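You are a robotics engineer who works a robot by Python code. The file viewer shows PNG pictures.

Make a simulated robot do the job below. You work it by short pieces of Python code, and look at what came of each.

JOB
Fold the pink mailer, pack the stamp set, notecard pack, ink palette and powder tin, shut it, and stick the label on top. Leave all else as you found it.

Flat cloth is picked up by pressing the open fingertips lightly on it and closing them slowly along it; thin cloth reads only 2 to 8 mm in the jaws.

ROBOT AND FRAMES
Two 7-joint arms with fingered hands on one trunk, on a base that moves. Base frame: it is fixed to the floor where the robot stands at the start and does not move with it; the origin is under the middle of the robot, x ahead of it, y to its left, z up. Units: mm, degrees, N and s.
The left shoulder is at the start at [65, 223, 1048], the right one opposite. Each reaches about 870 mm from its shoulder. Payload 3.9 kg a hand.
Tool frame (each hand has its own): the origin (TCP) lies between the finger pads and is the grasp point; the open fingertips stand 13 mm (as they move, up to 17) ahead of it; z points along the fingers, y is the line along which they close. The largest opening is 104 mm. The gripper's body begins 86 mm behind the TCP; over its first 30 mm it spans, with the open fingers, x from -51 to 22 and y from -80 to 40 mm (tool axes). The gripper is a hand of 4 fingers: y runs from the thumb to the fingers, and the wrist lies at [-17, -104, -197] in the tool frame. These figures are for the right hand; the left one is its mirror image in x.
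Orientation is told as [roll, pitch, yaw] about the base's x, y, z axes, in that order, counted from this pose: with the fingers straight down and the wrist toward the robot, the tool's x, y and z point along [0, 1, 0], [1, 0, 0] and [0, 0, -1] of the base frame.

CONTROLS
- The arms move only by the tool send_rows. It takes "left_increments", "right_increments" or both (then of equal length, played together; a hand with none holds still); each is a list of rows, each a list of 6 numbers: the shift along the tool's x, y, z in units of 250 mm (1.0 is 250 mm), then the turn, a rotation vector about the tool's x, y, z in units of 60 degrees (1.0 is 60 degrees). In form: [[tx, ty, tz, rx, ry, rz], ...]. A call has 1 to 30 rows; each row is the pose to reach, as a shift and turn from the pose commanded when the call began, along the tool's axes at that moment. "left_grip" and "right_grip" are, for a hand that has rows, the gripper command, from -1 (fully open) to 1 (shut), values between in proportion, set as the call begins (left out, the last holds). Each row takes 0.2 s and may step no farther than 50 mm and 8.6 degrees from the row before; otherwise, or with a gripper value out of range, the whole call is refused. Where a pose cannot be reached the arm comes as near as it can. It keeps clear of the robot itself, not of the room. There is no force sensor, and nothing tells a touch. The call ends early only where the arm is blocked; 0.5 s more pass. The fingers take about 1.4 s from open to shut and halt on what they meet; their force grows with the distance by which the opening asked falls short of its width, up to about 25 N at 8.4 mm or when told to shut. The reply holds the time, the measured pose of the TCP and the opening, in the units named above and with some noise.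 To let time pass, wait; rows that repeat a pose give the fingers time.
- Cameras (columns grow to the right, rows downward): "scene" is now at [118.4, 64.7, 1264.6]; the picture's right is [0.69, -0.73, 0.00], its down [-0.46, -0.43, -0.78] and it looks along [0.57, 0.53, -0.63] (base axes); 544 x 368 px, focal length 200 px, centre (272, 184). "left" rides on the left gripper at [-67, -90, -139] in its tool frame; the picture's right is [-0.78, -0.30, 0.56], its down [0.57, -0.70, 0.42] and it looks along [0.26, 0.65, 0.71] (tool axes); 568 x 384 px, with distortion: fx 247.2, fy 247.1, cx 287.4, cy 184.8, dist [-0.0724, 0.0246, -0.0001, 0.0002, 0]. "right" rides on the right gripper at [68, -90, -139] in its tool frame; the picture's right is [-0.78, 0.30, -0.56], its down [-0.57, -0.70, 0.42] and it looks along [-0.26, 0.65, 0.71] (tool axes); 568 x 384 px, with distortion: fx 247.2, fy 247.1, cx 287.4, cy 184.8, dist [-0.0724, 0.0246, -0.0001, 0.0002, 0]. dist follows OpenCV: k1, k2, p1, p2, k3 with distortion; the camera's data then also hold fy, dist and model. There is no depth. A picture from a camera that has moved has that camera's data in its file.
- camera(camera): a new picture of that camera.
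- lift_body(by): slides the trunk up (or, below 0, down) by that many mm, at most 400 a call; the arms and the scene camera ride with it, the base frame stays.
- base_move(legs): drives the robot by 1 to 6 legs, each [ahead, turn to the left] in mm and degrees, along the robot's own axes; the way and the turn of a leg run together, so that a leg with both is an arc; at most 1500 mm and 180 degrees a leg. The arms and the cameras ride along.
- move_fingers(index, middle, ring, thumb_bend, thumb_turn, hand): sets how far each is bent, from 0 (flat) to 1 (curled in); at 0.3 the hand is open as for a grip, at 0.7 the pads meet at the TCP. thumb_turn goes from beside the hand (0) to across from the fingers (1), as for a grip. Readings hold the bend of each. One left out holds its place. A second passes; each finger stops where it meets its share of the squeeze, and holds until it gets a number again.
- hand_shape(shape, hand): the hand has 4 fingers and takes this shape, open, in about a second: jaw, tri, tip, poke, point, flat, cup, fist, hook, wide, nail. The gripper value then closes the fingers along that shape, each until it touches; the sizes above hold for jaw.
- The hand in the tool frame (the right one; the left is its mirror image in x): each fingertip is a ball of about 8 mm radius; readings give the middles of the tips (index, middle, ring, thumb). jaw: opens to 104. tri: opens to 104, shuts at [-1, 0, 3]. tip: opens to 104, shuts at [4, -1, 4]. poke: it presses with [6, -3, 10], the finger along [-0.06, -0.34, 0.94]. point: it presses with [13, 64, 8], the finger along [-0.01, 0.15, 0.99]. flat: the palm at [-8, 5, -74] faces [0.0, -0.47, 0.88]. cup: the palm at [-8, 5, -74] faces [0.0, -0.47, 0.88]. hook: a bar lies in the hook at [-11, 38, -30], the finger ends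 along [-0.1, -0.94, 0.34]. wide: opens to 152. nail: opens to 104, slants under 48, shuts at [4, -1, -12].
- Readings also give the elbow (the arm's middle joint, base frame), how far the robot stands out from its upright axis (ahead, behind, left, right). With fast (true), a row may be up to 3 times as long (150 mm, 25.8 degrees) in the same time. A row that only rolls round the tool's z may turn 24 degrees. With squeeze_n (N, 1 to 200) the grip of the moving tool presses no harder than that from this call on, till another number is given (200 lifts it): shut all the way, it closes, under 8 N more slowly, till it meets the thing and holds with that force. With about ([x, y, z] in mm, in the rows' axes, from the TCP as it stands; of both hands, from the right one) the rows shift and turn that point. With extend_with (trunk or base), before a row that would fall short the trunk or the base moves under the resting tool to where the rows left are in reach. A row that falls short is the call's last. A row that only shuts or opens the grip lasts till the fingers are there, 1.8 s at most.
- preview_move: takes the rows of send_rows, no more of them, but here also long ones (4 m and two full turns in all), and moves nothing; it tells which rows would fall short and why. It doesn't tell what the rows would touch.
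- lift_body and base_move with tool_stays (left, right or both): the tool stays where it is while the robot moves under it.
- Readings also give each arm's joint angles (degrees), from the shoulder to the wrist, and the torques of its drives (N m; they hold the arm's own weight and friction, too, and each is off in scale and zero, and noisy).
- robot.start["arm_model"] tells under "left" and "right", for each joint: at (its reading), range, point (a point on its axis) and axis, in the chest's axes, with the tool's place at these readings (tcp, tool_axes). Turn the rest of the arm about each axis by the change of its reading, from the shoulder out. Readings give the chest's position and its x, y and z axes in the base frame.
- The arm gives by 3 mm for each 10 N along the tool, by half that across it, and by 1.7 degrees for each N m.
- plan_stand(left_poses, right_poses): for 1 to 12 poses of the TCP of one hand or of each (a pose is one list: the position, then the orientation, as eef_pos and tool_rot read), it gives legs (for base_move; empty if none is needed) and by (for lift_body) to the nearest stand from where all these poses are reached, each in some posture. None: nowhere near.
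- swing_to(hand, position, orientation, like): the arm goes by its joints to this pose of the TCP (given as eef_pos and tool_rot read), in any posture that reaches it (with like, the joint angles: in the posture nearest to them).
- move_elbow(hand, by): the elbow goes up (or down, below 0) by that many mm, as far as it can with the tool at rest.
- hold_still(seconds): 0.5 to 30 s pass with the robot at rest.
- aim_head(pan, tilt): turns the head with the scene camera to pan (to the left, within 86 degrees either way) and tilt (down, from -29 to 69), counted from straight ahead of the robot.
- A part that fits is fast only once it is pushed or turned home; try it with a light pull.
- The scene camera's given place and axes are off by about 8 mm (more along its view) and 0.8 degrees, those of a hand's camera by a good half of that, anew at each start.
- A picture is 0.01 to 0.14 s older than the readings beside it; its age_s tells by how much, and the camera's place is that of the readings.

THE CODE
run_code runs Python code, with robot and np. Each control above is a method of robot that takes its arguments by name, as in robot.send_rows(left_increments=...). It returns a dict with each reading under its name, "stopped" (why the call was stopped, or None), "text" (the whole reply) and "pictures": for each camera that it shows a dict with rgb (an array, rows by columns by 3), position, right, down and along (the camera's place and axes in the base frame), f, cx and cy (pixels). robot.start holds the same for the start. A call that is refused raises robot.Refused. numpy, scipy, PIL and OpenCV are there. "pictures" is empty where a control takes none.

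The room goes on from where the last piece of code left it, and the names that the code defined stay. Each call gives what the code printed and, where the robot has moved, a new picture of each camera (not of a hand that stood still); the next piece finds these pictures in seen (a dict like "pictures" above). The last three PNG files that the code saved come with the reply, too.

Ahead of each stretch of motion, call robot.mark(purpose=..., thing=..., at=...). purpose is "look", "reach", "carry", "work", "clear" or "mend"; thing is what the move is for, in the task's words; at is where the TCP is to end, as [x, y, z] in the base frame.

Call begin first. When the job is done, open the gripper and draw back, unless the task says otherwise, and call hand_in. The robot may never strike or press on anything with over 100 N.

Request:
begin()

```text
The code runs in /workdir/runs/start0.
t: 0.0
left_eef_pos: [382.4, 456.0, 938.9]
left_tool_rot: [0.0, 0.0, 0.0]
left_gripper_width: 103.8
left_shape: jaw
left_bend: [0.3, 0.3, 0.3, 0.3, 0.98]
left_fingertips: [[-12.6, 59.6, 2.9], [11.4, 59.9, 3.6], [35.2, 60.2, -0.3], [0.2, -60.3, 0.9]]
left_joint angles: [-15.2, 52.1, 47.8, 137.5, 70.5, -99.1, 13.4]
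left_joint torques: [2.62, 11.06, 6.78, 1.28, -1.08, 0.99, 0.01]
left_elbow: [23.4, 460.8, 891.7]
right_eef_pos: [515.5, 41.2, 1017.1]
right_tool_rot: [0.0, 0.0, 0.1]
right_gripper_width: 103.6
right_shape: jaw
right_bend: [0.3, 0.3, 0.3, 0.3, 0.98]
right_fingertips: [[12.0, 59.3, 3.2], [-10.4, 60.2, 4.3], [-35.2, 59.1, -0.1], [-0.4, -60.2, 0.9]]
right_joint angles: [91.3, 41.3, -51.8, 97.4, -115.1, 100.2, -112.1]
right_joint torques: [17.79, 3.58, 9.6, -1.69, -0.17, -0.26, 0.03]
right_elbow: [364.6, -300.9, 1118.3]
trunk travel left (down, up): [-500.0, 440.0]
robot x, y, heading: [-1.0, -2.6, -0.2]
stands out: [592.0, 235.0, 535.0, 372.0]
chest position: [-0.1, 0.1, 1046.9]
chest axes: [[1.0, 0.0, -0.0001], [0.0, 1.0, -0.0001], [0.0001, 0.0001, 1.0]]
head pan, tilt: [43.4, 38.9]
at 0 s; pictures: scene, right, left
```

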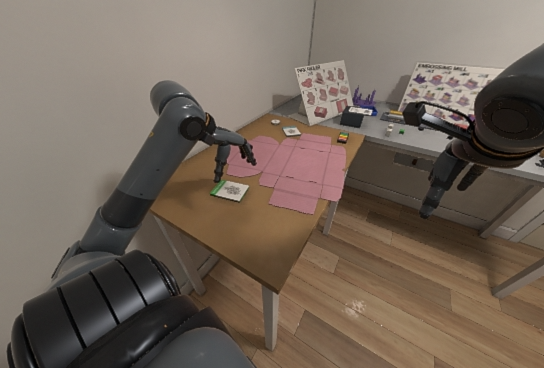

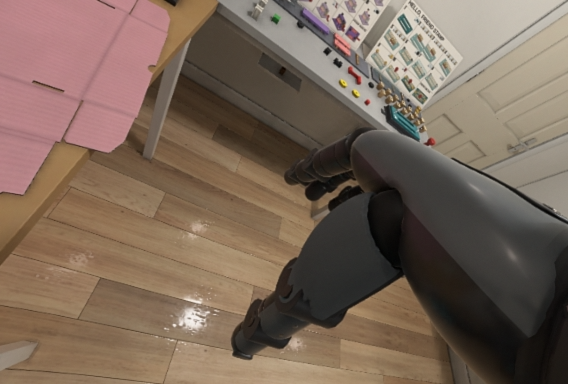

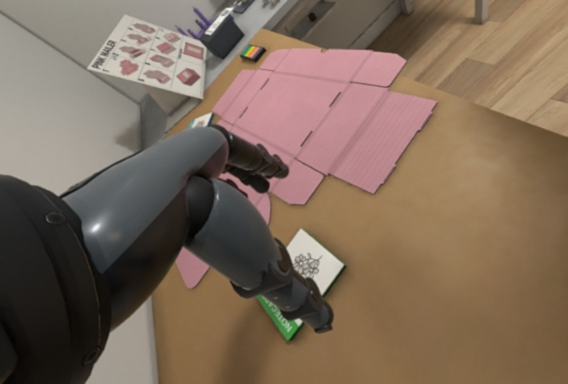

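```python
import cv2, numpy as np, os
from PIL import Image
print(os.getcwd())
print(robot.start.keys())
for k,p in robot.start['pictures'].items():
    print(k,{a:b for a,b in p.items() if a!='rgb'})
print(robot.start['arm_model'])
def up(rgb,name,s=3,box=None):
    im=Image.fromarray(np.asarray(rgb).astype(np.uint8))
    if box: im=im.crop(box)
    im=im.resize((int(im.width*s),int(im.height*s)),Image.LANCZOS); im.save(name)
P=robot.start['pictures']
up(P['scene']['rgb'],'a.png',5,(180,40,420,240))
up(P['left']['rgb'],'b.png',3,(60,0,480,350))
up(P['left']['rgb'],'c.png',8,(80,0,220,110))
```

```text
/workdir/runs/start0
dict_keys(['stopped', 'text', 't', 'left_eef_pos', 'left_tool_rot', 'left_gripper_width', 'left_shape', 'left_bend', 'left_fingertips', 'left_joint angles', 'left_joint torques', 'left_elbow', 'right_eef_pos', 'right_tool_rot', 'right_gripper_width', 'right_shape', 'right_bend', 'right_fingertips', 'right_joint angles', 'right_joint torques', 'right_elbow', 'trunk travel left (down, up)', 'robot x, y, heading', 'stands out', 'chest position', 'chest axes', 'head pan, tilt', 'pictures', 'arm_model'])
scene {'position': array([ 118.4,   64.7, 1264.6]), 'right': array([ 0.6871, -0.7266,  0.    ]), 'down': array([-0.4565, -0.4317, -0.778 ]), 'along': array([ 0.5653,  0.5345, -0.6283]), 'f': 199.9, 'cx': 272.0, 'cy': 184.0, 'age_s': 0.042}
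right {'position': array([ 425.1,  109.5, 1156.5]), 'right': array([ 0.2971, -0.7758,  0.5566]), 'down': array([-0.7021, -0.5726, -0.4233]), 'along': array([ 0.6471, -0.265 , -0.7148]), 'f': 247.2, 'cx': 287.4, 'cy': 184.8, 'fy': 247.1, 'dist': array([-0.0724,  0.0246, -0.0001,  0.0002,  0.    ]), 'model': 'radial', 'age_s': 0.046}
left {'position': array([ 291.5,  390. , 1078.4]), 'right': array([-0.2952, -0.7765, -0.5567]), 'down': array([-0.7016,  0.5718, -0.4253]), 'along': array([ 0.6485,  0.265 , -0.7136]), 'f': 247.2, 'cx': 287.4, 'cy': 184.8, 'fy': 247.1, 'dist': array([-0.0724,  0.0246, -0.0001,  0.0002,  0.    ]), 'model': 'radial', 'age_s': 0.031}
{'left': {'at': [-15.19, 52.1, 47.81, 137.45, 70.52, -99.12, 13.43], 'range': [[-66.0, 170.0], [-23.0, 147.0], [-147.0, 147.0], [2.0, 144.0], [-164.0, 164.0], [-115.0, 115.0], [-172.0, 172.0]], 'point': [[69.9, 153.4, 0.1], [64.5, 222.7, 0.8], [45.9, 290.4, -50.1], [25.0, 463.7, -156.9], [110.6, 465.6, -83.0], [277.6, 472.3, 88.9], [310.7, 472.4, 45.0]], 'axis': [[0.0, -0.9553, -0.2957], [0.9651, 0.0774, -0.2501], [0.2147, -0.7808, 0.5868], [0.6145, -0.359, -0.7025], [-0.6715, 0.2294, -0.7046], [-0.1854, -0.9726, -0.1399], [-0.6018, -0.0001, 0.7986]], 'slides': [False, False, False, False, False, False, False], 'tcp': [382.1, 455.6, -107.7], 'tool_axes': [[0.0, 1.0, 0.0001], [1.0, 0.0, 0.0], [0.0, 0.0001, -1.0]]}, 'right': {'at': [91.27, 41.35, -51.83, 97.36, -115.08, 100.2, -112.06], 'range': [[-66.0, 170.0], [-23.0, 147.0], [-147.0, 147.0], [2.0, 144.0], [-164.0, 164.0], [-115.0, 115.0], [-172.0, 172.0]], 'point': [[69.9, -153.7, 0.1], [90.4, -217.0, 20.1], [169.5, -250.4, 32.3], [363.3, -302.4, 72.2], [412.0, -211.0, 117.5], [410.1, 23.5, 167.6], [443.2, 23.5, 123.7]], 'axis': [[0.0, -0.9554, 0.2954], [0.0224, -0.2953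, -0.9551], [0.9122, -0.385, 0.1404], [-0.2705, -0.3082, 0.9121], [0.1885, 0.9121, 0.3641], [-0.7405, 0.3756, -0.5573], [0.6015, 0.0004, -0.7989]], 'slides': [False, False, False, False, False, False, False], 'tcp': [514.5, 40.4, -29.0], 'tool_axes': [[-0.0003, 1.0, 0.0003], [1.0, 0.0003, -0.0004], [-0.0004, 0.0003, -1.0]]}}
at 0 s; pictures: a.png, b.png, c.png
```

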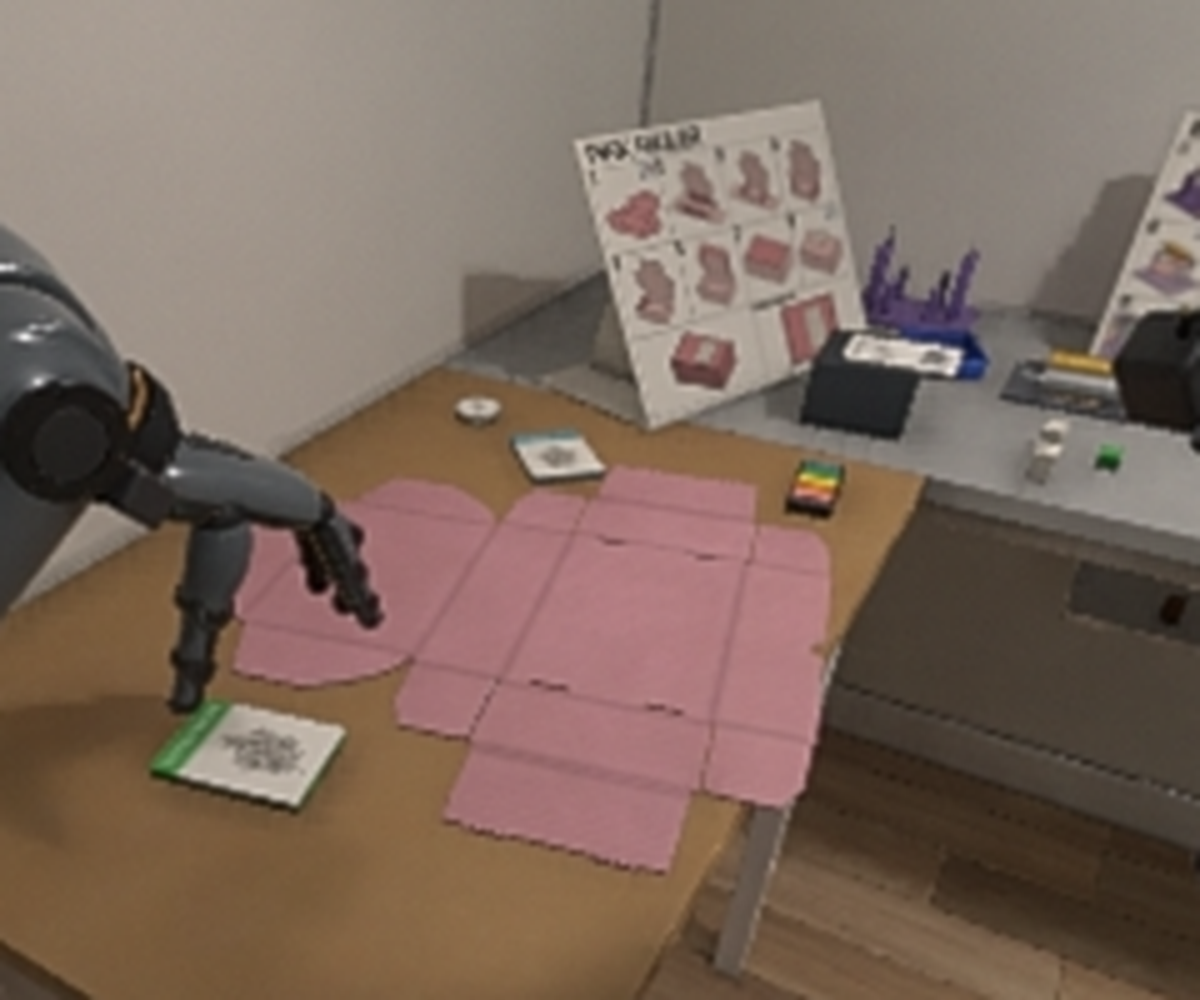

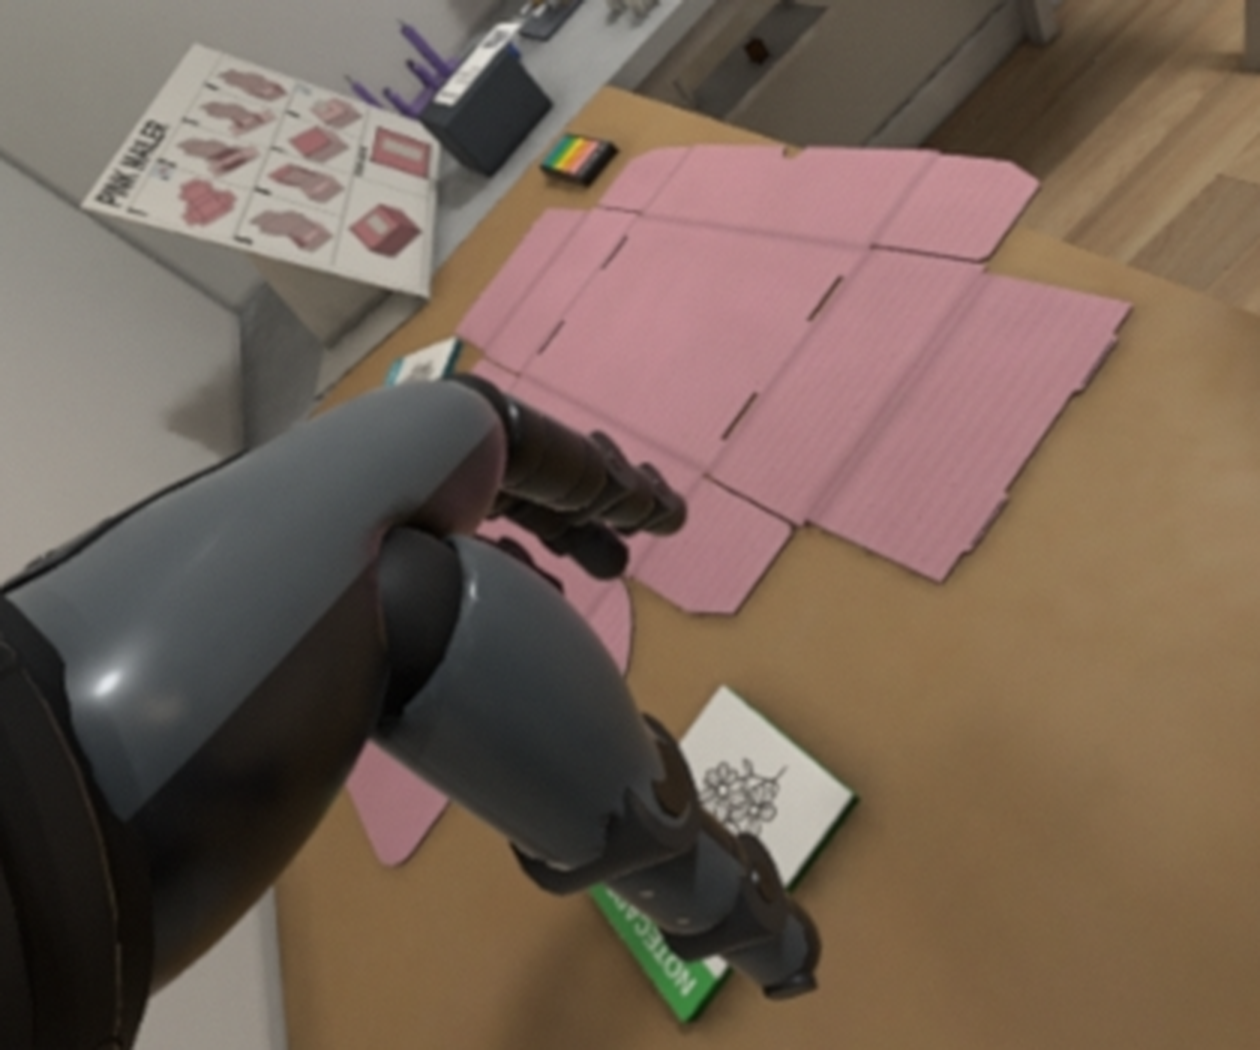

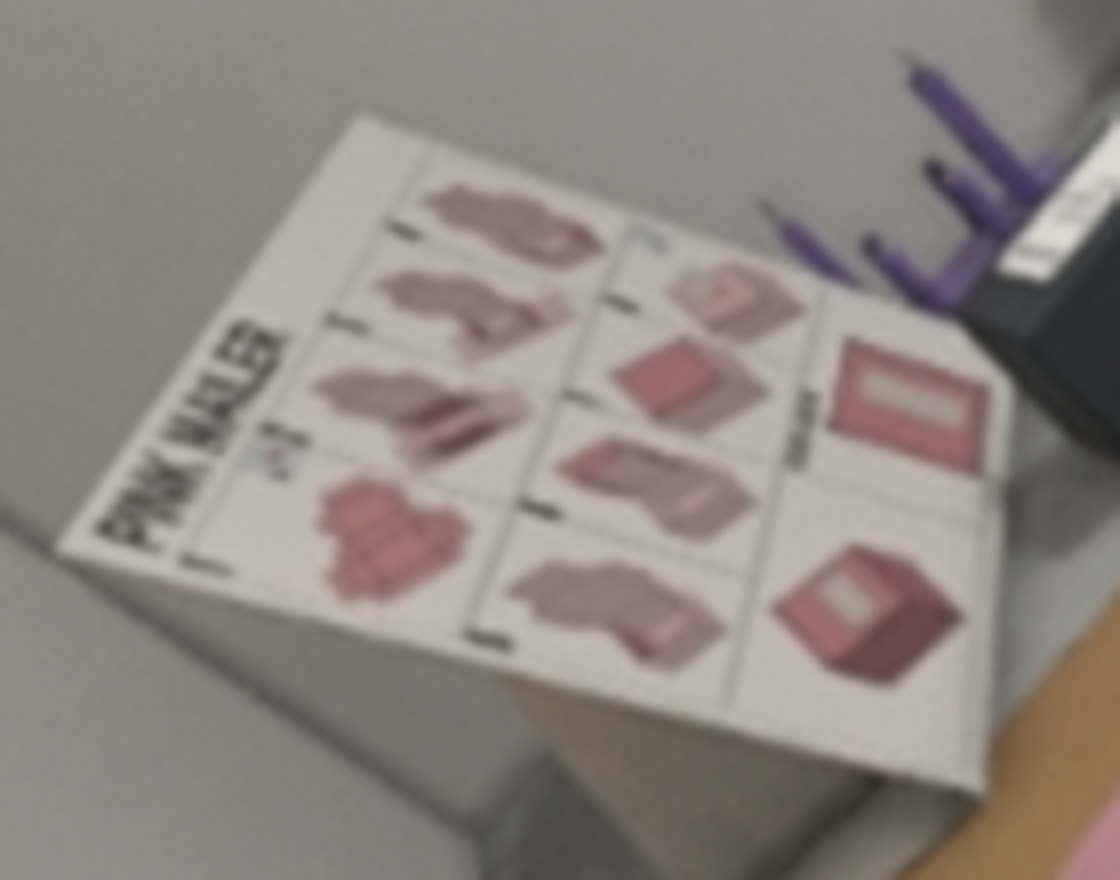

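```python
def ray(p,u,v):
    fx=p['f']; fy=p.get('fy',fx)
    if 'dist' in p:
        K=np.array([[fx,0,p['cx']],[0,fy,p['cy']],[0,0,1.]])
        x,y=cv2.undistortPointsIter(np.array([[[u,v]]],float),K,np.array(p['dist'],float),None,None,(3,50,1e-9))[0,0]
    else: x,y=(u-p['cx'])/fx,(v-p['cy'])/fy
    d=np.array(p['along'])+x*np.array(p['right'])+y*np.array(p['down'])
    return np.array(p['position'],float),d/np.linalg.norm(d)
def proj(p,X):
    X=np.asarray(X,float); d=X-np.array(p['position'])
    z=d@np.array(p['along']); x=d@np.array(p['right'])/z; y=d@np.array(p['down'])/z
    if 'dist' in p:
        k1,k2,p1,p2,k3=p['dist']; r2=x*x+y*y; s=1+k1*r2+k2*r2*r2+k3*r2**3
        x,y=x*s+2*p1*x*y+p2*(r2+2*x*x), y*s+p1*(r2+2*y*y)+2*p2*x*y
    u=p['cx']+p['f']*x; v=p['cy']+p.get('fy',p['f'])*y
    u=np.where(z>0,u,-1e4); v=np.where(z>0,v,-1e4)
    return np.stack([u,v],-1)
def onz(p,u,v,z):
    o,d=ray(p,u,v); return o+d*(z-o[2])/d[2]
def tri(*obs):
    A=np.zeros((3,3));b=np.zeros(3);R=[]
    for p,u,v in obs:
        o,d=ray(p,u,v); M=np.eye(3)-np.outer(d,d); A+=M;b+=M@o;R.append((o,M))
    X=np.linalg.solve(A,b); return X.round(1),[round(float(np.linalg.norm(M@(X-o))),1) for o,M in R]
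def ortho(p,z,x0,x1,y0,y1,s=1.0,name=None,grid=50):
    # image: right=+x, up=+y
    xs=np.arange(x0,x1,1/s); ys=np.arange(y1,y0,-1/s)
    X,Y=np.meshgrid(xs,ys); uv=proj(p,np.stack([X,Y,np.full_like(X,z)],-1)).astype(np.float32)
    im=cv2.remap(np.asarray(p['rgb']).astype(np.uint8),uv[...,0],uv[...,1],cv2.INTER_CUBIC)
    if grid:
        ov=im.copy()
        for x in range(int(np.ceil(x0/grid)*grid),int(x1),grid):
            c=int((x-x0)*s); cv2.line(ov,(c,0),(c,im.shape[0]),(0,255,255),1)
        for y in range(int(np.ceil(y0/grid)*grid),int(y1),grid):
            r=int((y1-y)*s); cv2.line(ov,(0,r),(im.shape[1],r),(0,255,255),1)
        im=cv2.addWeighted(ov,0.25,im,0.75,0)
        for x in range(int(np.ceil(x0/grid)*grid),int(x1),grid):
            cv2.putText(im,str(x),(int((x-x0)*s)+2,12),0,0.4,(255,255,0),1)
        for y in range(int(np.ceil(y0/grid)*grid),int(y1),grid):
            cv2.putText(im,str(y),(2,int((y1-y)*s)-2),0,0.4,(255,255,0),1)
    if name: Image.fromarray(im).save(name)
    return im
S,L,Rr=P['scene'],P['left'],P['right']
def sa(u,v): return (S,180+(u+.5)/5-.5,40+(v+.5)/5-.5)
def lb(u,v): return (L,60+(u+.5)/3-.5,(v+.5)/3-.5)
print(tri(sa(665,872),lb(1132,304)))
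print(tri(sa(445,820),lb(943,581)))
print(tri(sa(663,709),lb(826,298)))
print(tri(sa(549,685),lb(740,416)))
print(tri(sa(820,651),lb(792,153)))
print(tri(sa(922,476),lb(607,87)))
print(tri(sa(647,429),lb(428,297)))
print(tri(sa(820,651),lb(792,153),(Rr,152,68)))
print(tri(sa(663,709),lb(826,298),(Rr,48,87)))
```

```text
(array([507.9, 263.1, 804.5]), [2.6, 2.6])
(array([446.9, 392.7, 806.1]), [2.2, 2.2])
(array([638.3, 354.7, 805.6]), [4.5, 4.5])
(array([595.8, 429. , 812.8]), [4.4, 4.4])
(array([789. , 307. , 803.1]), [5.1, 5.1])
(array([1132.3,  375.2,  808.3]), [10.3, 10.3])
(array([1014.8,  634. ,  821.3]), [9.0, 9.0])
(array([781.9, 306.1, 805.1]), [7.4, 3.4, 4.3])
(array([629.6, 352.7, 809.9]), [7.1, 3.5, 4.7])
at 0 s; pictures: none, as the robot has not moved
```

```python
ortho(S,805,100,1400,-100,1100,0.9,'a.png',100)
ortho(L,805,100,1400,-100,1100,0.9,'b.png',100)
ortho(Rr,805,400,1100,100,700,1.5,'c.png',100);
```

```text
at 0 s; pictures: a.png, b.png, c.png
```

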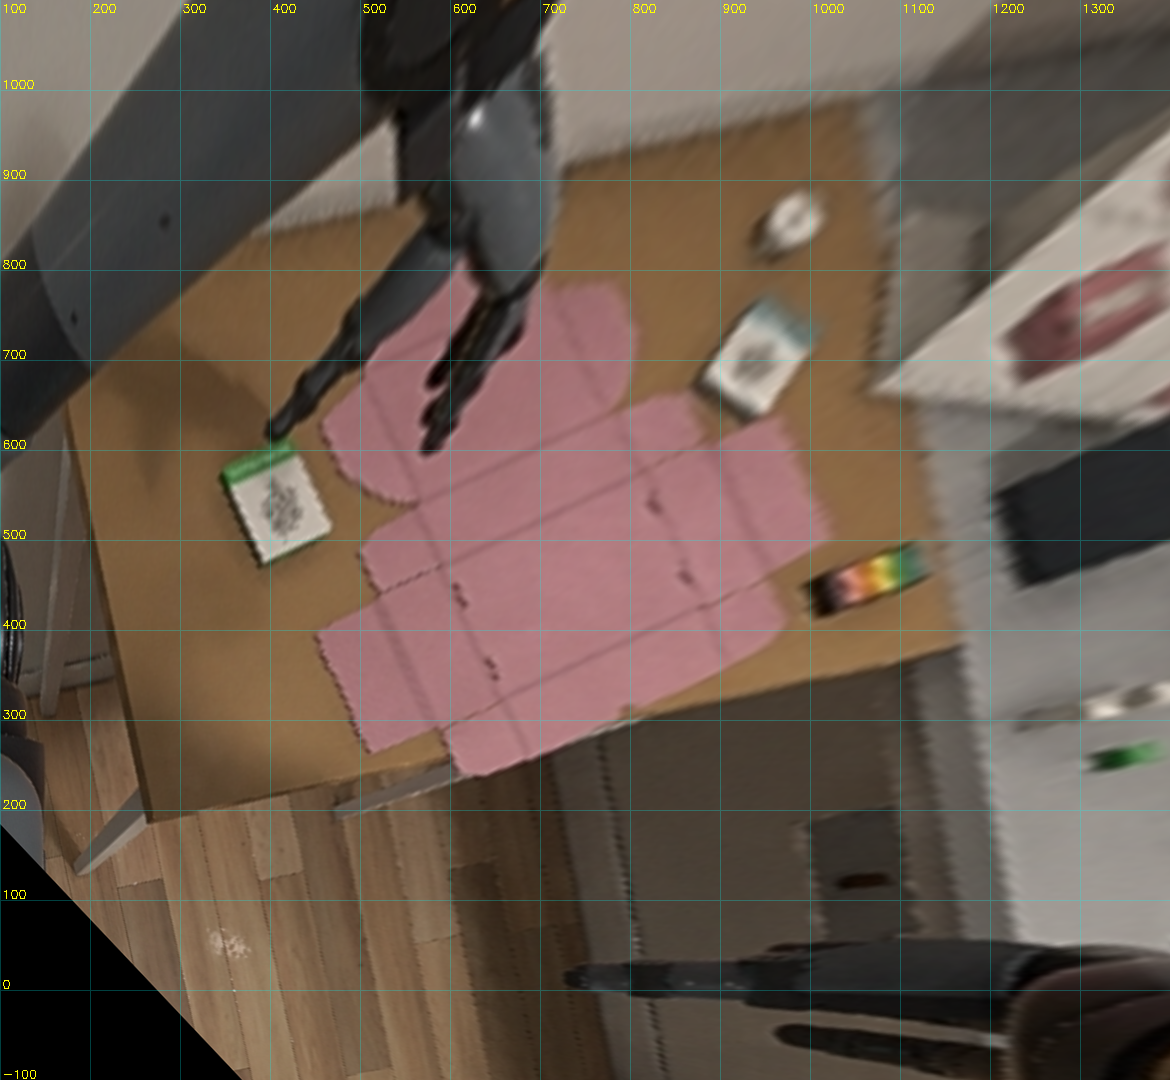

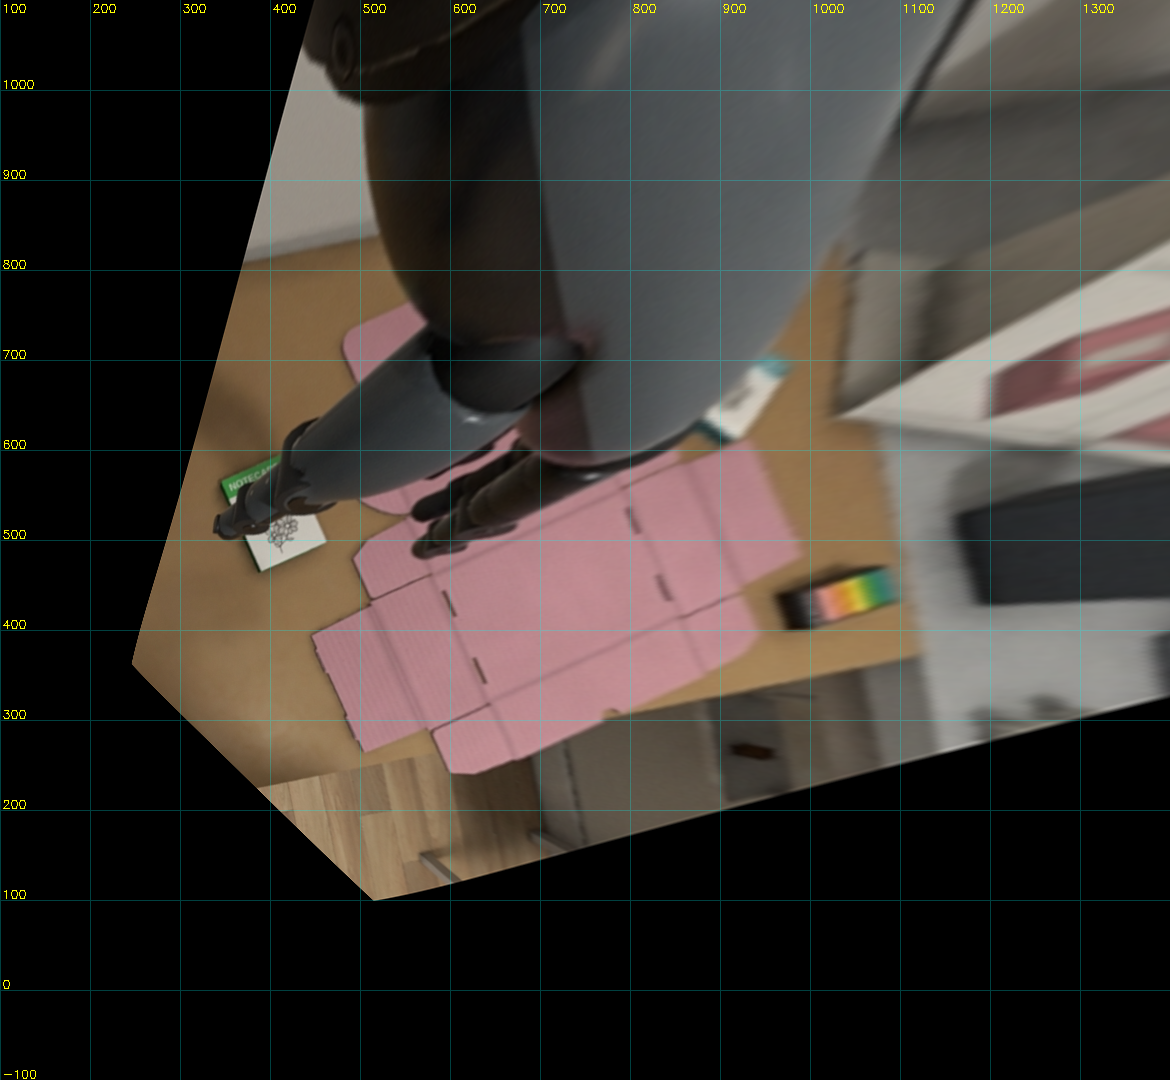

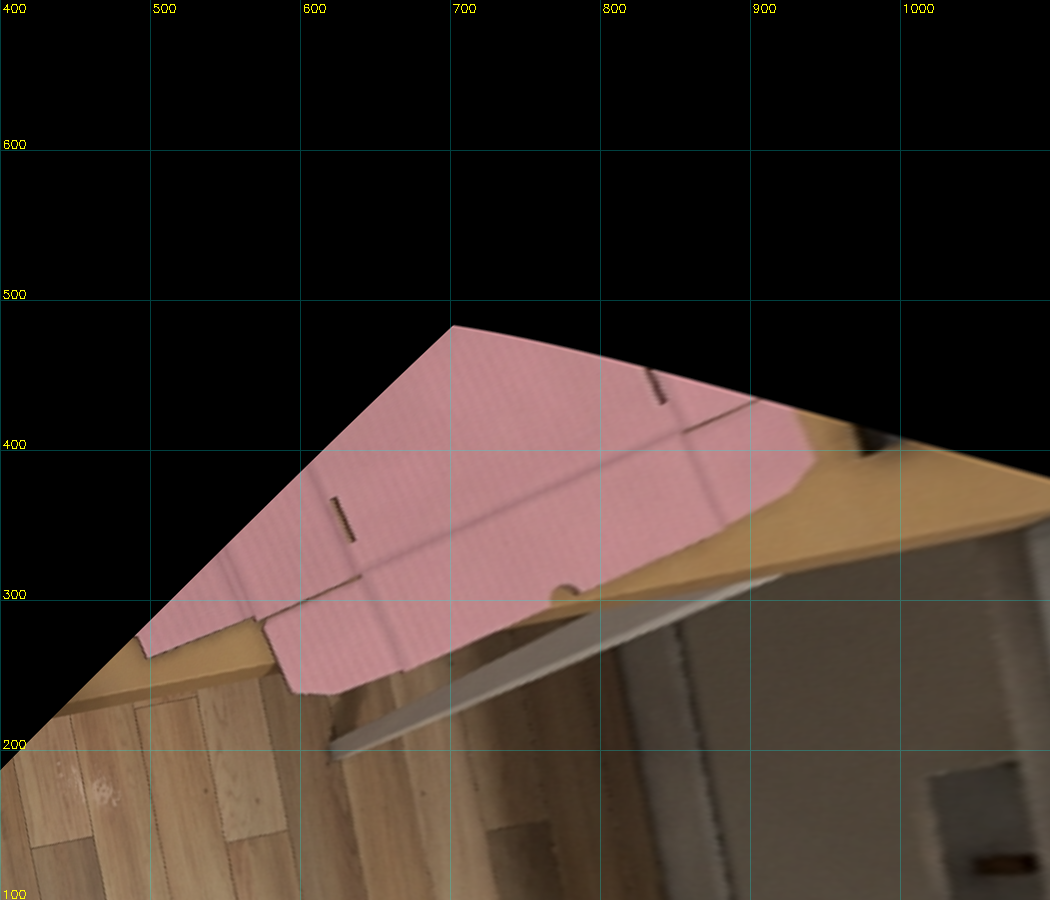

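```python
robot.mark(purpose="look",thing="floor in front of the table")
r=robot.aim_head(pan=-12,tilt=52)
print(r['text'])
p=robot.camera(camera='scene')['pictures']['scene']
S1=p
up(p['rgb'],'a.png',2)
ortho(p,0,-300,1900,-1300,900,0.5,'b.png',200);
```

```text
t: 1.6
left_eef_pos: [382.4, 456.1, 938.9]
left_tool_rot: [0.0, 0.0, 0.0]
left_gripper_width: 103.8
left_shape: jaw
left_bend: [0.3, 0.3, 0.3, 0.3, 0.98]
left_fingertips: [[-12.6, 59.6, 2.9], [11.4, 59.9, 3.6], [35.2, 60.2, -0.3], [0.2, -60.3, 0.9]]
left_joint angles: [-15.2, 52.1, 47.8, 137.4, 70.5, -99.1, 13.4]
left_joint torques: [2.6, 11.27, 6.85, 1.41, -1.07, 1.01, 0.0]
left_elbow: [23.4, 460.8, 891.7]
right_eef_pos: [515.5, 41.2, 1017.1]
right_tool_rot: [0.0, 0.0, 0.1]
right_gripper_width: 103.6
right_shape: jaw
right_bend: [0.3, 0.3, 0.3, 0.3, 0.98]
right_fingertips: [[12.0, 59.3, 3.2], [-10.4, 60.2, 4.3], [-35.2, 59.1, -0.1], [-0.4, -60.2, 0.9]]
right_joint angles: [91.3, 41.3, -51.8, 97.4, -115.1, 100.2, -112.1]
right_joint torques: [17.45, 3.47, 9.44, -1.72, -0.15, -0.25, 0.04]
right_elbow: [364.6, -300.9, 1118.3]
trunk travel left (down, up): [-500.0, 440.0]
robot x, y, heading: [-1.0, -2.6, -0.2]
stands out: [592.0, 235.0, 535.0, 372.0]
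chest position: [-0.1, -0.0, 1046.9]
chest axes: [[1.0, 0.0, -0.0001], [0.0, 1.0, -0.0001], [0.0001, 0.0001, 1.0]]
head pan, tilt: [-11.9, 52.1]
at 2 s; pictures: scene, a.png, b.png
```

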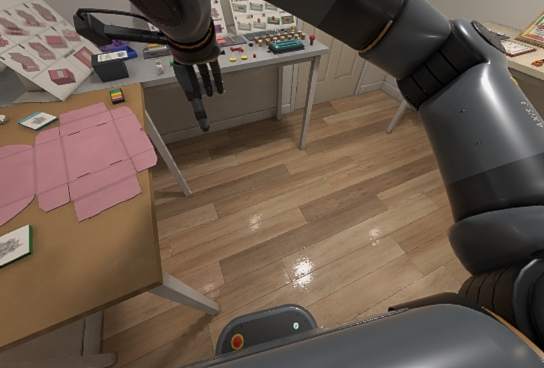

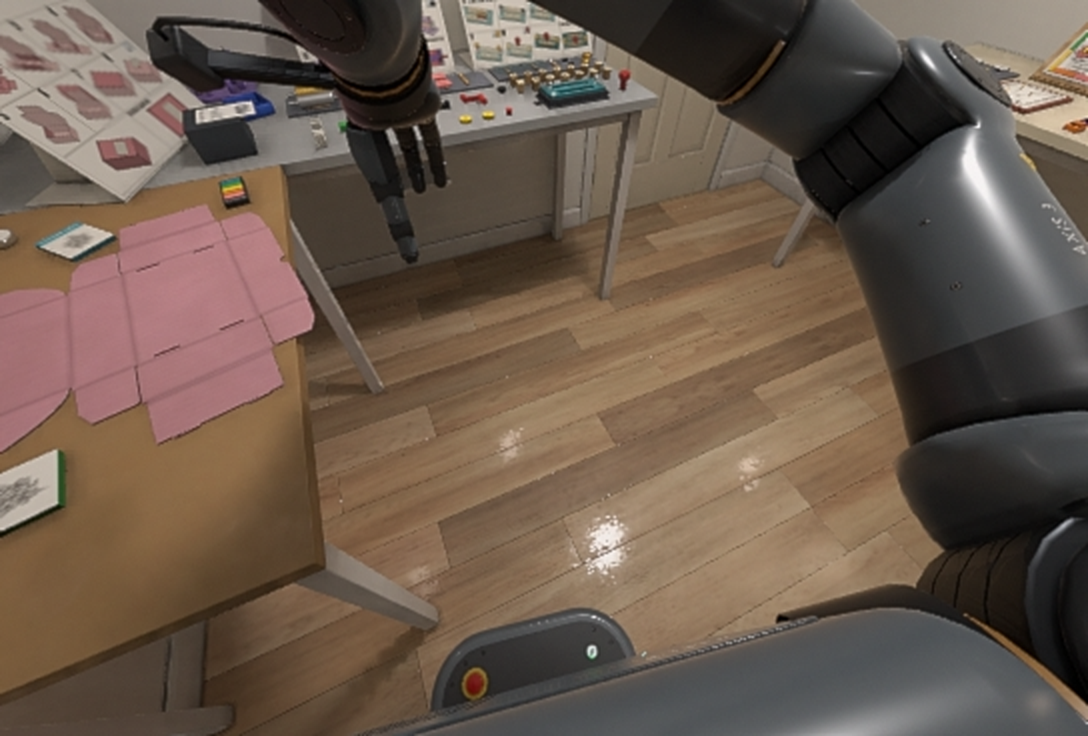

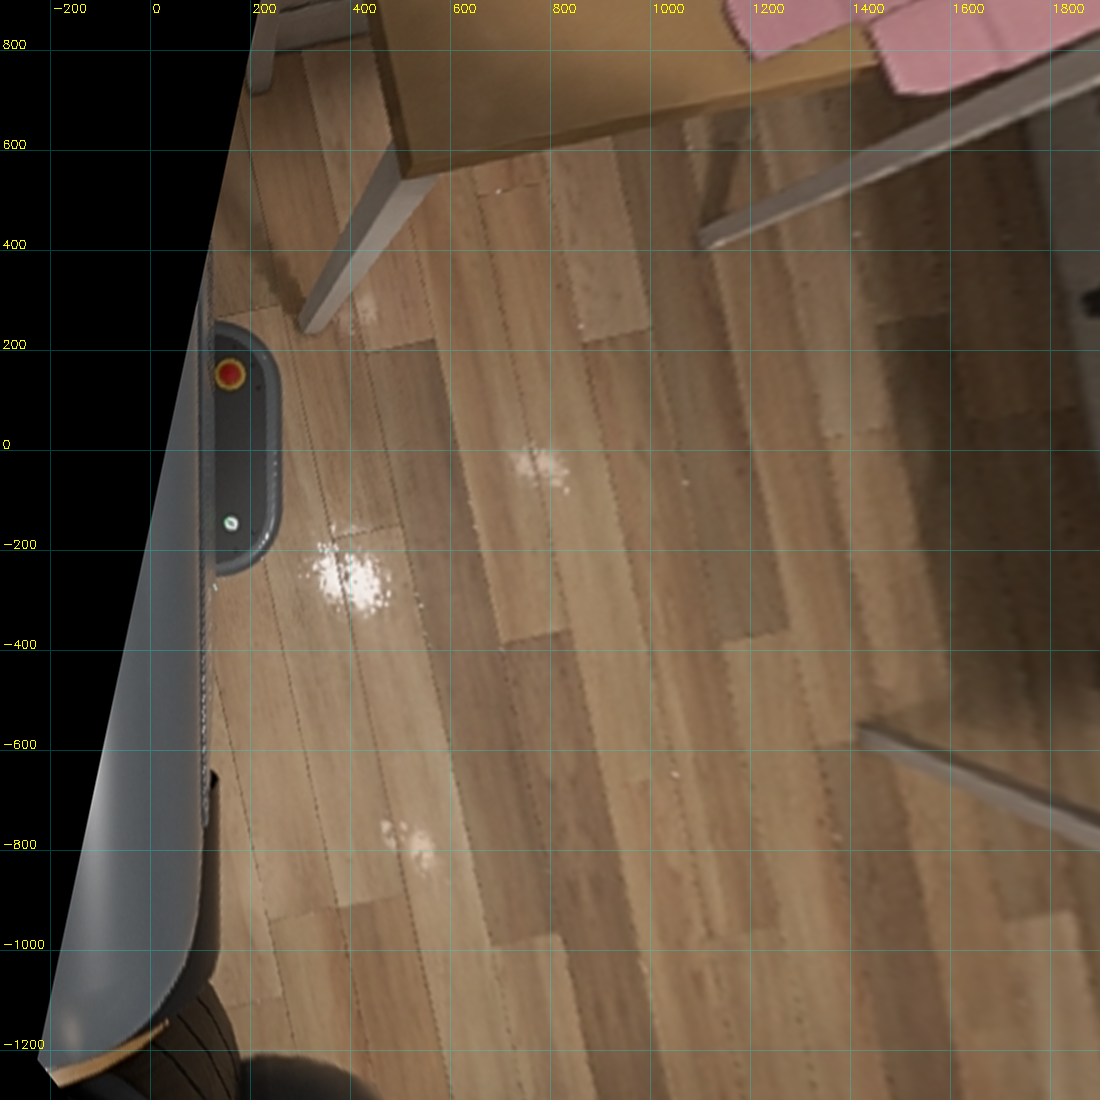

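```python
from scipy.spatial.transform import Rotation as Rot, Slerp
from scipy.optimize import least_squares
AM=robot.start['arm_model']
R0=np.array([[0,1,0],[1,0,0],[0,0,-1.]]).T
def rpy2R(rpy): return Rot.from_euler('xyz',rpy,degrees=True).as_matrix()@R0
def R2rpy(R): return Rot.from_matrix(R@R0.T).as_euler('xyz',degrees=True)
def rod(a,t):
    K=np.array([[0,-a[2],a[1]],[a[2],0,-a[0]],[-a[1],a[0],0]]); return np.eye(3)+np.sin(t)*K+(1-np.cos(t))*K@K
MD={}
for h in('left','right'):
    m=AM[h]; ax=np.array(m['axis'],float); ax/=np.linalg.norm(ax,axis=1)[:,None]
    MD[h]=dict(at=np.array(m['at']),rg=np.array(m['range']),pt=np.array(m['point']),ax=ax,tcp=np.array(m['tcp']),R=np.array(m['tool_axes']).T)
def fk(h,q,full=False):
    m=MD[h]; R=np.eye(3); t=np.zeros(3); pts=[];axs=[]
    for i in range(7):
        pts.append(R@m['pt'][i]+t); axs.append(R@m['ax'][i])
        Ri=rod(m['ax'][i],np.radians(q[i]-m['at'][i])); ti=m['pt'][i]-Ri@m['pt'][i]
        t=R@ti+t; R=R@Ri
    p=R@m['tcp']+t; Rt=R@m['R']
    return (p,Rt,np.array(pts),np.array(axs)) if full else (p,Rt)
def ik(h,p,R,q0,it=60,center=0.0):
    m=MD[h]; q=np.array(q0,float); lo,hi=m['rg'][:,0]+2,m['rg'][:,1]-2; mid=(lo+hi)/2; half=(hi-lo)/2
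    for k in range(it):
        pp,RR,pts,axs=fk(h,q,True)
        e=np.r_[p-pp,200*Rot.from_matrix(R@RR.T).as_rotvec()]
        if np.linalg.norm(e)<0.2 and (center==0 or k>it*0.7): break
        J=np.vstack([np.cross(axs,pp-pts).T,200*axs.T])
        W=np.ones(7)
        for _ in range(3):
            Jw=J*W; Ji=Jw.T@np.linalg.inv(Jw@Jw.T+100*np.eye(6))
            dq=np.degrees(Ji@e)
            if center and k<it*0.7:
                g=-((q-mid)/half)**5*center; dq=dq+W*(g-Ji@(Jw@g))
            bad=((q<=lo)&(dq<0))|((q>=hi)&(dq>0))
            if not (bad&(W>0)).any(): break
            W[bad]=0
        s=np.abs(dq).max(); 
        if s>15: dq*=15/s
        q=np.clip(q+dq,lo,hi)
    pp,RR=fk(h,q); err=np.linalg.norm(np.r_[p-pp,200*Rot.from_matrix(R@RR.T).as_rotvec()])
    return q,err
for h in('left','right'):
    pt=MD[h]['pt']; print(h,np.linalg.norm(pt[3]-pt[1]),np.linalg.norm(pt[5]-pt[3]),np.linalg.norm(MD[h]['tcp']-pt[5]))
    for q in ([0,0,0,2,0,0,0],[0,0,0,90,0,0,0],[30,0,0,90,0,0,0],[30,30,0,90,0,0,0]):
        p,R,pts,_=fk(h,q,True); print(q,p.round(),R2rpy(R).round(),pts[3].round(),pts[5].round())
rng=np.random.default_rng(0)
def sols(h,p,R,n=14):
    out=[]
    for i in range(n):
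        q0=rng.uniform(MD[h]['rg'][:,0],MD[h]['rg'][:,1])*0.7 if i else MD[h]['at']
        q,e=ik(h,np.array(p,float),R,q0,center=15)
        if e<1 and all(np.abs(q-o).max()>25 for o in out): out.append(q)
    return out
for dz in(-250,-350,-450):
  for p in([350,120,dz],[500,150,dz]):
    for rpy in([0,0,0],[0,0,-90],[0,-30,-30]):
        print(p,rpy,[(q.round().astype(int).tolist(),fk('left',q,True)[2][3].round().astype(int).tolist()) for q in sols('left',p,rpy2R(rpy),8)])
```

```text
left 290.70696586081317 352.5597254366982 223.2727032129096
[0, 0, 0, 2, 0, 0, 0] [  55.  268. -852.] [ 0. 35.  0.] [ 100.  223. -289.] [  82.  285. -631.]
[0, 0, 0, 90, 0, 0, 0] [ 660.  268. -354.] [  0. -53.  -0.] [ 100.  223. -289.] [ 441.  285. -319.]
[30, 0, 0, 90, 0, 0, 0] [767. 166. -24.] [ 15. -81. -23.] [ 244.  207. -237.] [563. 216. -98.]
[30, 30, 0, 90, 0, 0, 0] [759. 337.  44.] [ 82. -62. -74.] [ 247.  351. -197.] [550. 368. -27.]
right 290.6578400800501 342.7859536212066 223.24096846233218
[0, 0, 0, 2, 0, 0, 0] [  55. -268. -852.] [ 0. 35.  0.] [ 100. -223. -289.] [  82. -285. -631.]
[0, 0, 0, 90, 0, 0, 0] [ 660. -268. -354.] [  0. -53.  -0.] [ 100. -223. -289.] [ 441. -285. -319.]
[30, 0, 0, 90, 0, 0, 0] [ 767. -166.  -24.] [-14. -81.  23.] [ 244. -207. -237.] [ 563. -216.  -98.]
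[30, 30, 0, 90, 0, 0, 0] [ 759. -337.   44.] [-82. -62.  74.] [ 247. -351. -197.] [ 550. -369.  -28.]
[350, 120, -250] [0, 0, 0] []
[350, 120, -250] [0, 0, -90] [([-52, 133, 47, 140, 135, -27, -50], [179, 440, 151]), ([13, 66, -21, 125, -86, 72, 132], [147, 479, -115])]
[350, 120, -250] [0, -30, -30] []
[500, 150, -250] [0, 0, 0] [([29, 62, -45, 136, 29, -84, 70], [207, 455, -117]), ([-60, 145, 44, 132, 43, -44, 108], [231, 403, 147]), ([10, 11, -22, 129, -3, -100, 26], [148, 262, -278])]
[500, 150, -250] [0, 0, -90] [([37, 64, -34, 115, 99, -73, -42], [229, 456, -85]), ([41, 64, -42, 94, -74, 71, 116], [239, 453, -77]), ([68, 78, -72, 115, 119, -53, -50], [246, 463, 33]), ([69, 76, -84, 97, -49, 54, 106], [253, 459, 27])]
[500, 150, -250] [0, -30, -30] [([-8, 58, -25, 137, 13, -32, 36], [63, 462, -165]), ([-55, 143, 34, 135, 157, 38, -40], [217, 409, 157]), ([-13, 18, -11, 139, 28, -55, -9], [29, 306, -275]), ([-11, 6, 10, 125, -131, 61, 140], [38, 259, -287]), ([104, 88, -126, 139, 162, 33, -62], [207, 466, 113]), ([8, 81, -23, 129, -143, 22, -139], [119, 506, -50])]
[350, 120, -350] [0, 0, 0] [([-28, 14, -42, 140, -27, -78, 31], [-56, 266, -260])]
[350, 120, -350] [0, 0, -90] [([7, 66, -34, 139, 75, -61, -35], [123, 478, -130]), ([23, 75, -49, 119, -83, 49, 122], [163, 489, -77])]
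[350, 120, -350] [0, -30, -30] [([-40, 47, -32, 135, -36, -13, 52], [-90, 409, -162]), ([-10, 79, -55, 133, -70, -31, 115], [54, 502, -80])]
[500, 150, -350] [0, 0, 0] [([11, 42, -40, 125, 9, -78, 56], [146, 401, -218]), ([0, 17, -27, 122, -4, -82, 32], [98, 294, -280]), ([41, 68, -74, 128, 19, -66, 86], [225, 462, -77])]
[500, 150, -350] [0, 0, -90] [([29, 55, -37, 109, 89, -69, -50], [216, 438, -137]), ([52, 67, -73, 89, -59, 51, 102], [255, 450, -49]), ([53, 69, -68, 109, 107, -49, -53], [252, 455, -35])]
[500, 150, -350] [0, -30, -30] [([-16, 35, -23, 126, 21, -28, 4], [16, 377, -241]), ([-4, 60, -40, 118, -24, -15, 70], [75, 463, -163]), ([2, 66, -28, 118, -152, 15, -150], [103, 482, -128]), ([-18, 11, 2, 112, -121, 43, 127], [5, 278, -278])]
[350, 120, -450] [0, 0, 0] [([-26, 25, -43, 126, -26, -63, 48], [-47, 321, -249]), ([84, 45, -123, 128, -162, 70, -49], [355, 337, 7]), ([14, 59, -79, 129, -16, -71, 93], [136, 453, -166])]
[350, 120, -450] [0, 0, -90] [([1, 53, -40, 126, 65, -59, -46], [99, 444, -187]), ([1, 49, -31, 105, -103, 62, 110], [100, 432, -200]), ([43, 71, -87, 107, -71, 28, 108], [218, 469, -65])]
[350, 120, -450] [0, -30, -30] [([-41, 29, -32, 123, 4, -6, -1], [-112, 332, -204]), ([-40, 30, -29, 114, -48, 3, 53], [-106, 338, -206])]
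[500, 150, -450] [0, 0, 0] [([2, 31, -40, 110, -3, -65, 51], [105, 357, -255]), ([31, 58, -75, 113, 6, -59, 87], [212, 439, -139]), ([60, 60, -89, 107, -152, 52, -92], [288, 422, -48])]
[500, 150, -450] [0, 0, -90] [([24, 45, -39, 97, 81, -66, -59], [205, 405, -185]), ([22, 39, -30, 74, -97, 71, 98], [203, 384, -205]), ([49, 58, -82, 77, -54, 44, 90], [268, 425, -90])]
[500, 150, -450] [0, -30, -30] [([-16, 27, -24, 111, 31, -18, -15], [12, 341, -260]), ([-9, 40, -31, 96, -61, 3, 90], [47, 396, -232]), ([43, 69, -89, 115, 134, 34, -62], [222, 464, -75]), ([-16, 18, -9, 94, -98, 25, 105], [11, 305, -273])]
at 2 s; pictures: none, as the robot has not moved
```

```python
def brief(r):
    print('t',r['t'],'stopped',r['stopped'])
    for h in('left','right'):
        print(h,r[h+'_eef_pos'],r[h+'_tool_rot'],'w',r[h+'_gripper_width'],'q',r[h+'_joint angles'])
    print('base',r['robot x, y, heading'],'chest',r['chest position'])
robot.mark(purpose="reach",thing="pink mailer (stand in front of it)",at=[670,455,1217])
r=robot.lift_body(by=200); brief(r)
r=robot.base_move(legs=[[0,-22],[714,0],[202*np.radians(136.5),136.5]]); brief(r)
print(r['text'][:300])
r=robot.aim_head(pan=0,tilt=52)
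```

```text
t 4.7 stopped None
left [381.9, 455.4, 1139.7] [0.0, 0.1, 0.0] w 103.8 q [-15.1, 52.0, 47.7, 137.4, 70.4, -99.2, 13.4]
right [515.9, 40.6, 1217.3] [0.0, 0.1, 0.1] w 103.6 q [91.2, 41.4, -51.8, 97.4, -115.1, 100.2, -112.1]
base [-1.0, -2.6, -0.2] chest [-0.5, 0.6, 1246.9]
t 15.9 stopped None
left [364.2, 168.6, 1139.8] [0.0, 0.0, 113.4] w 103.8 q [-15.1, 52.0, 47.8, 137.5, 70.5, -99.2, 13.4]
right [692.5, 453.3, 1218.6] [-0.1, 0.0, 113.5] w 103.6 q [91.4, 41.3, -51.8, 97.3, -115.0, 100.3, -112.1]
base [936.4, -2.6, 113.5] chest [933.6, -3.5, 1248.1]
t: 15.9
left_eef_pos: [364.2, 168.6, 1139.8]
left_tool_rot: [0.0, 0.0, 113.4]
left_gripper_width: 103.8
left_shape: jaw
left_bend: [0.3, 0.3, 0.3, 0.3, 0.98]
left_fingertips: [[-12.6, 59.6, 2.9], [11.4, 59.9, 3.6], [35.2, 60.2, -0.3], [0.2, -60.3, 0.9]]
left_joint angles: [-15.1, 52.0, 47.8, 137.5,
at 17 s; pictures: scene, right, left
```

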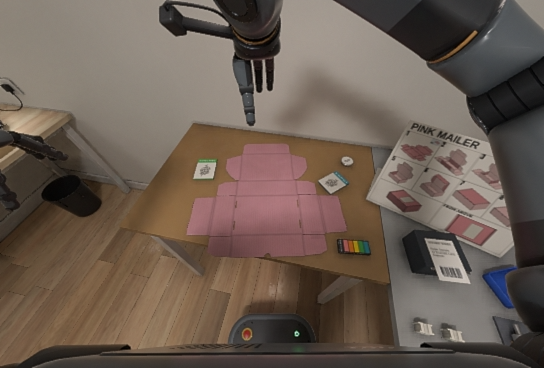

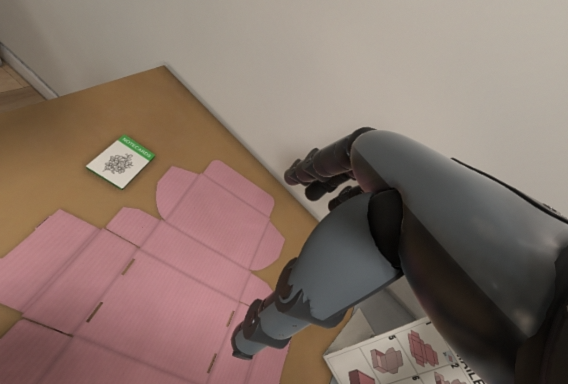

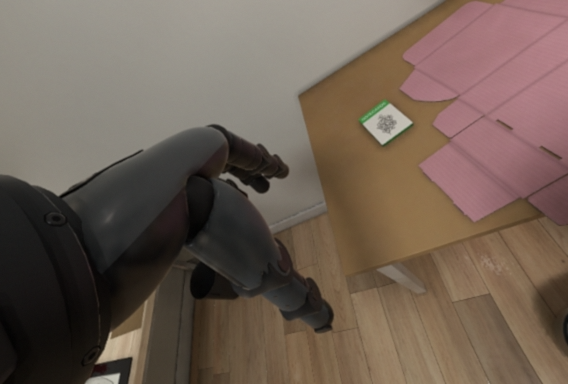

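```python
def shot(cam,n=1):
    ps=[robot.camera(camera=cam)['pictures'][cam] for i in range(n)]
    p=dict(ps[-1]); p['rgb']=np.mean([q['rgb'].astype(float) for q in ps],0)
    for k in('position','right','down','along'): p[k]=np.mean([q[k] for q in ps],0)
    return p
S2=shot('scene',4); L2=shot('left',4); R2=shot('right',4)
up(S2['rgb'],'a.png',7,(360,115,520,265))
up(S2['rgb'],'b.png',5,(175,130,400,290))
up(S2['rgb'],'c.png',8,(390,215,500,345))
```

```text
at 17 s; pictures: a.png, b.png, c.png
```

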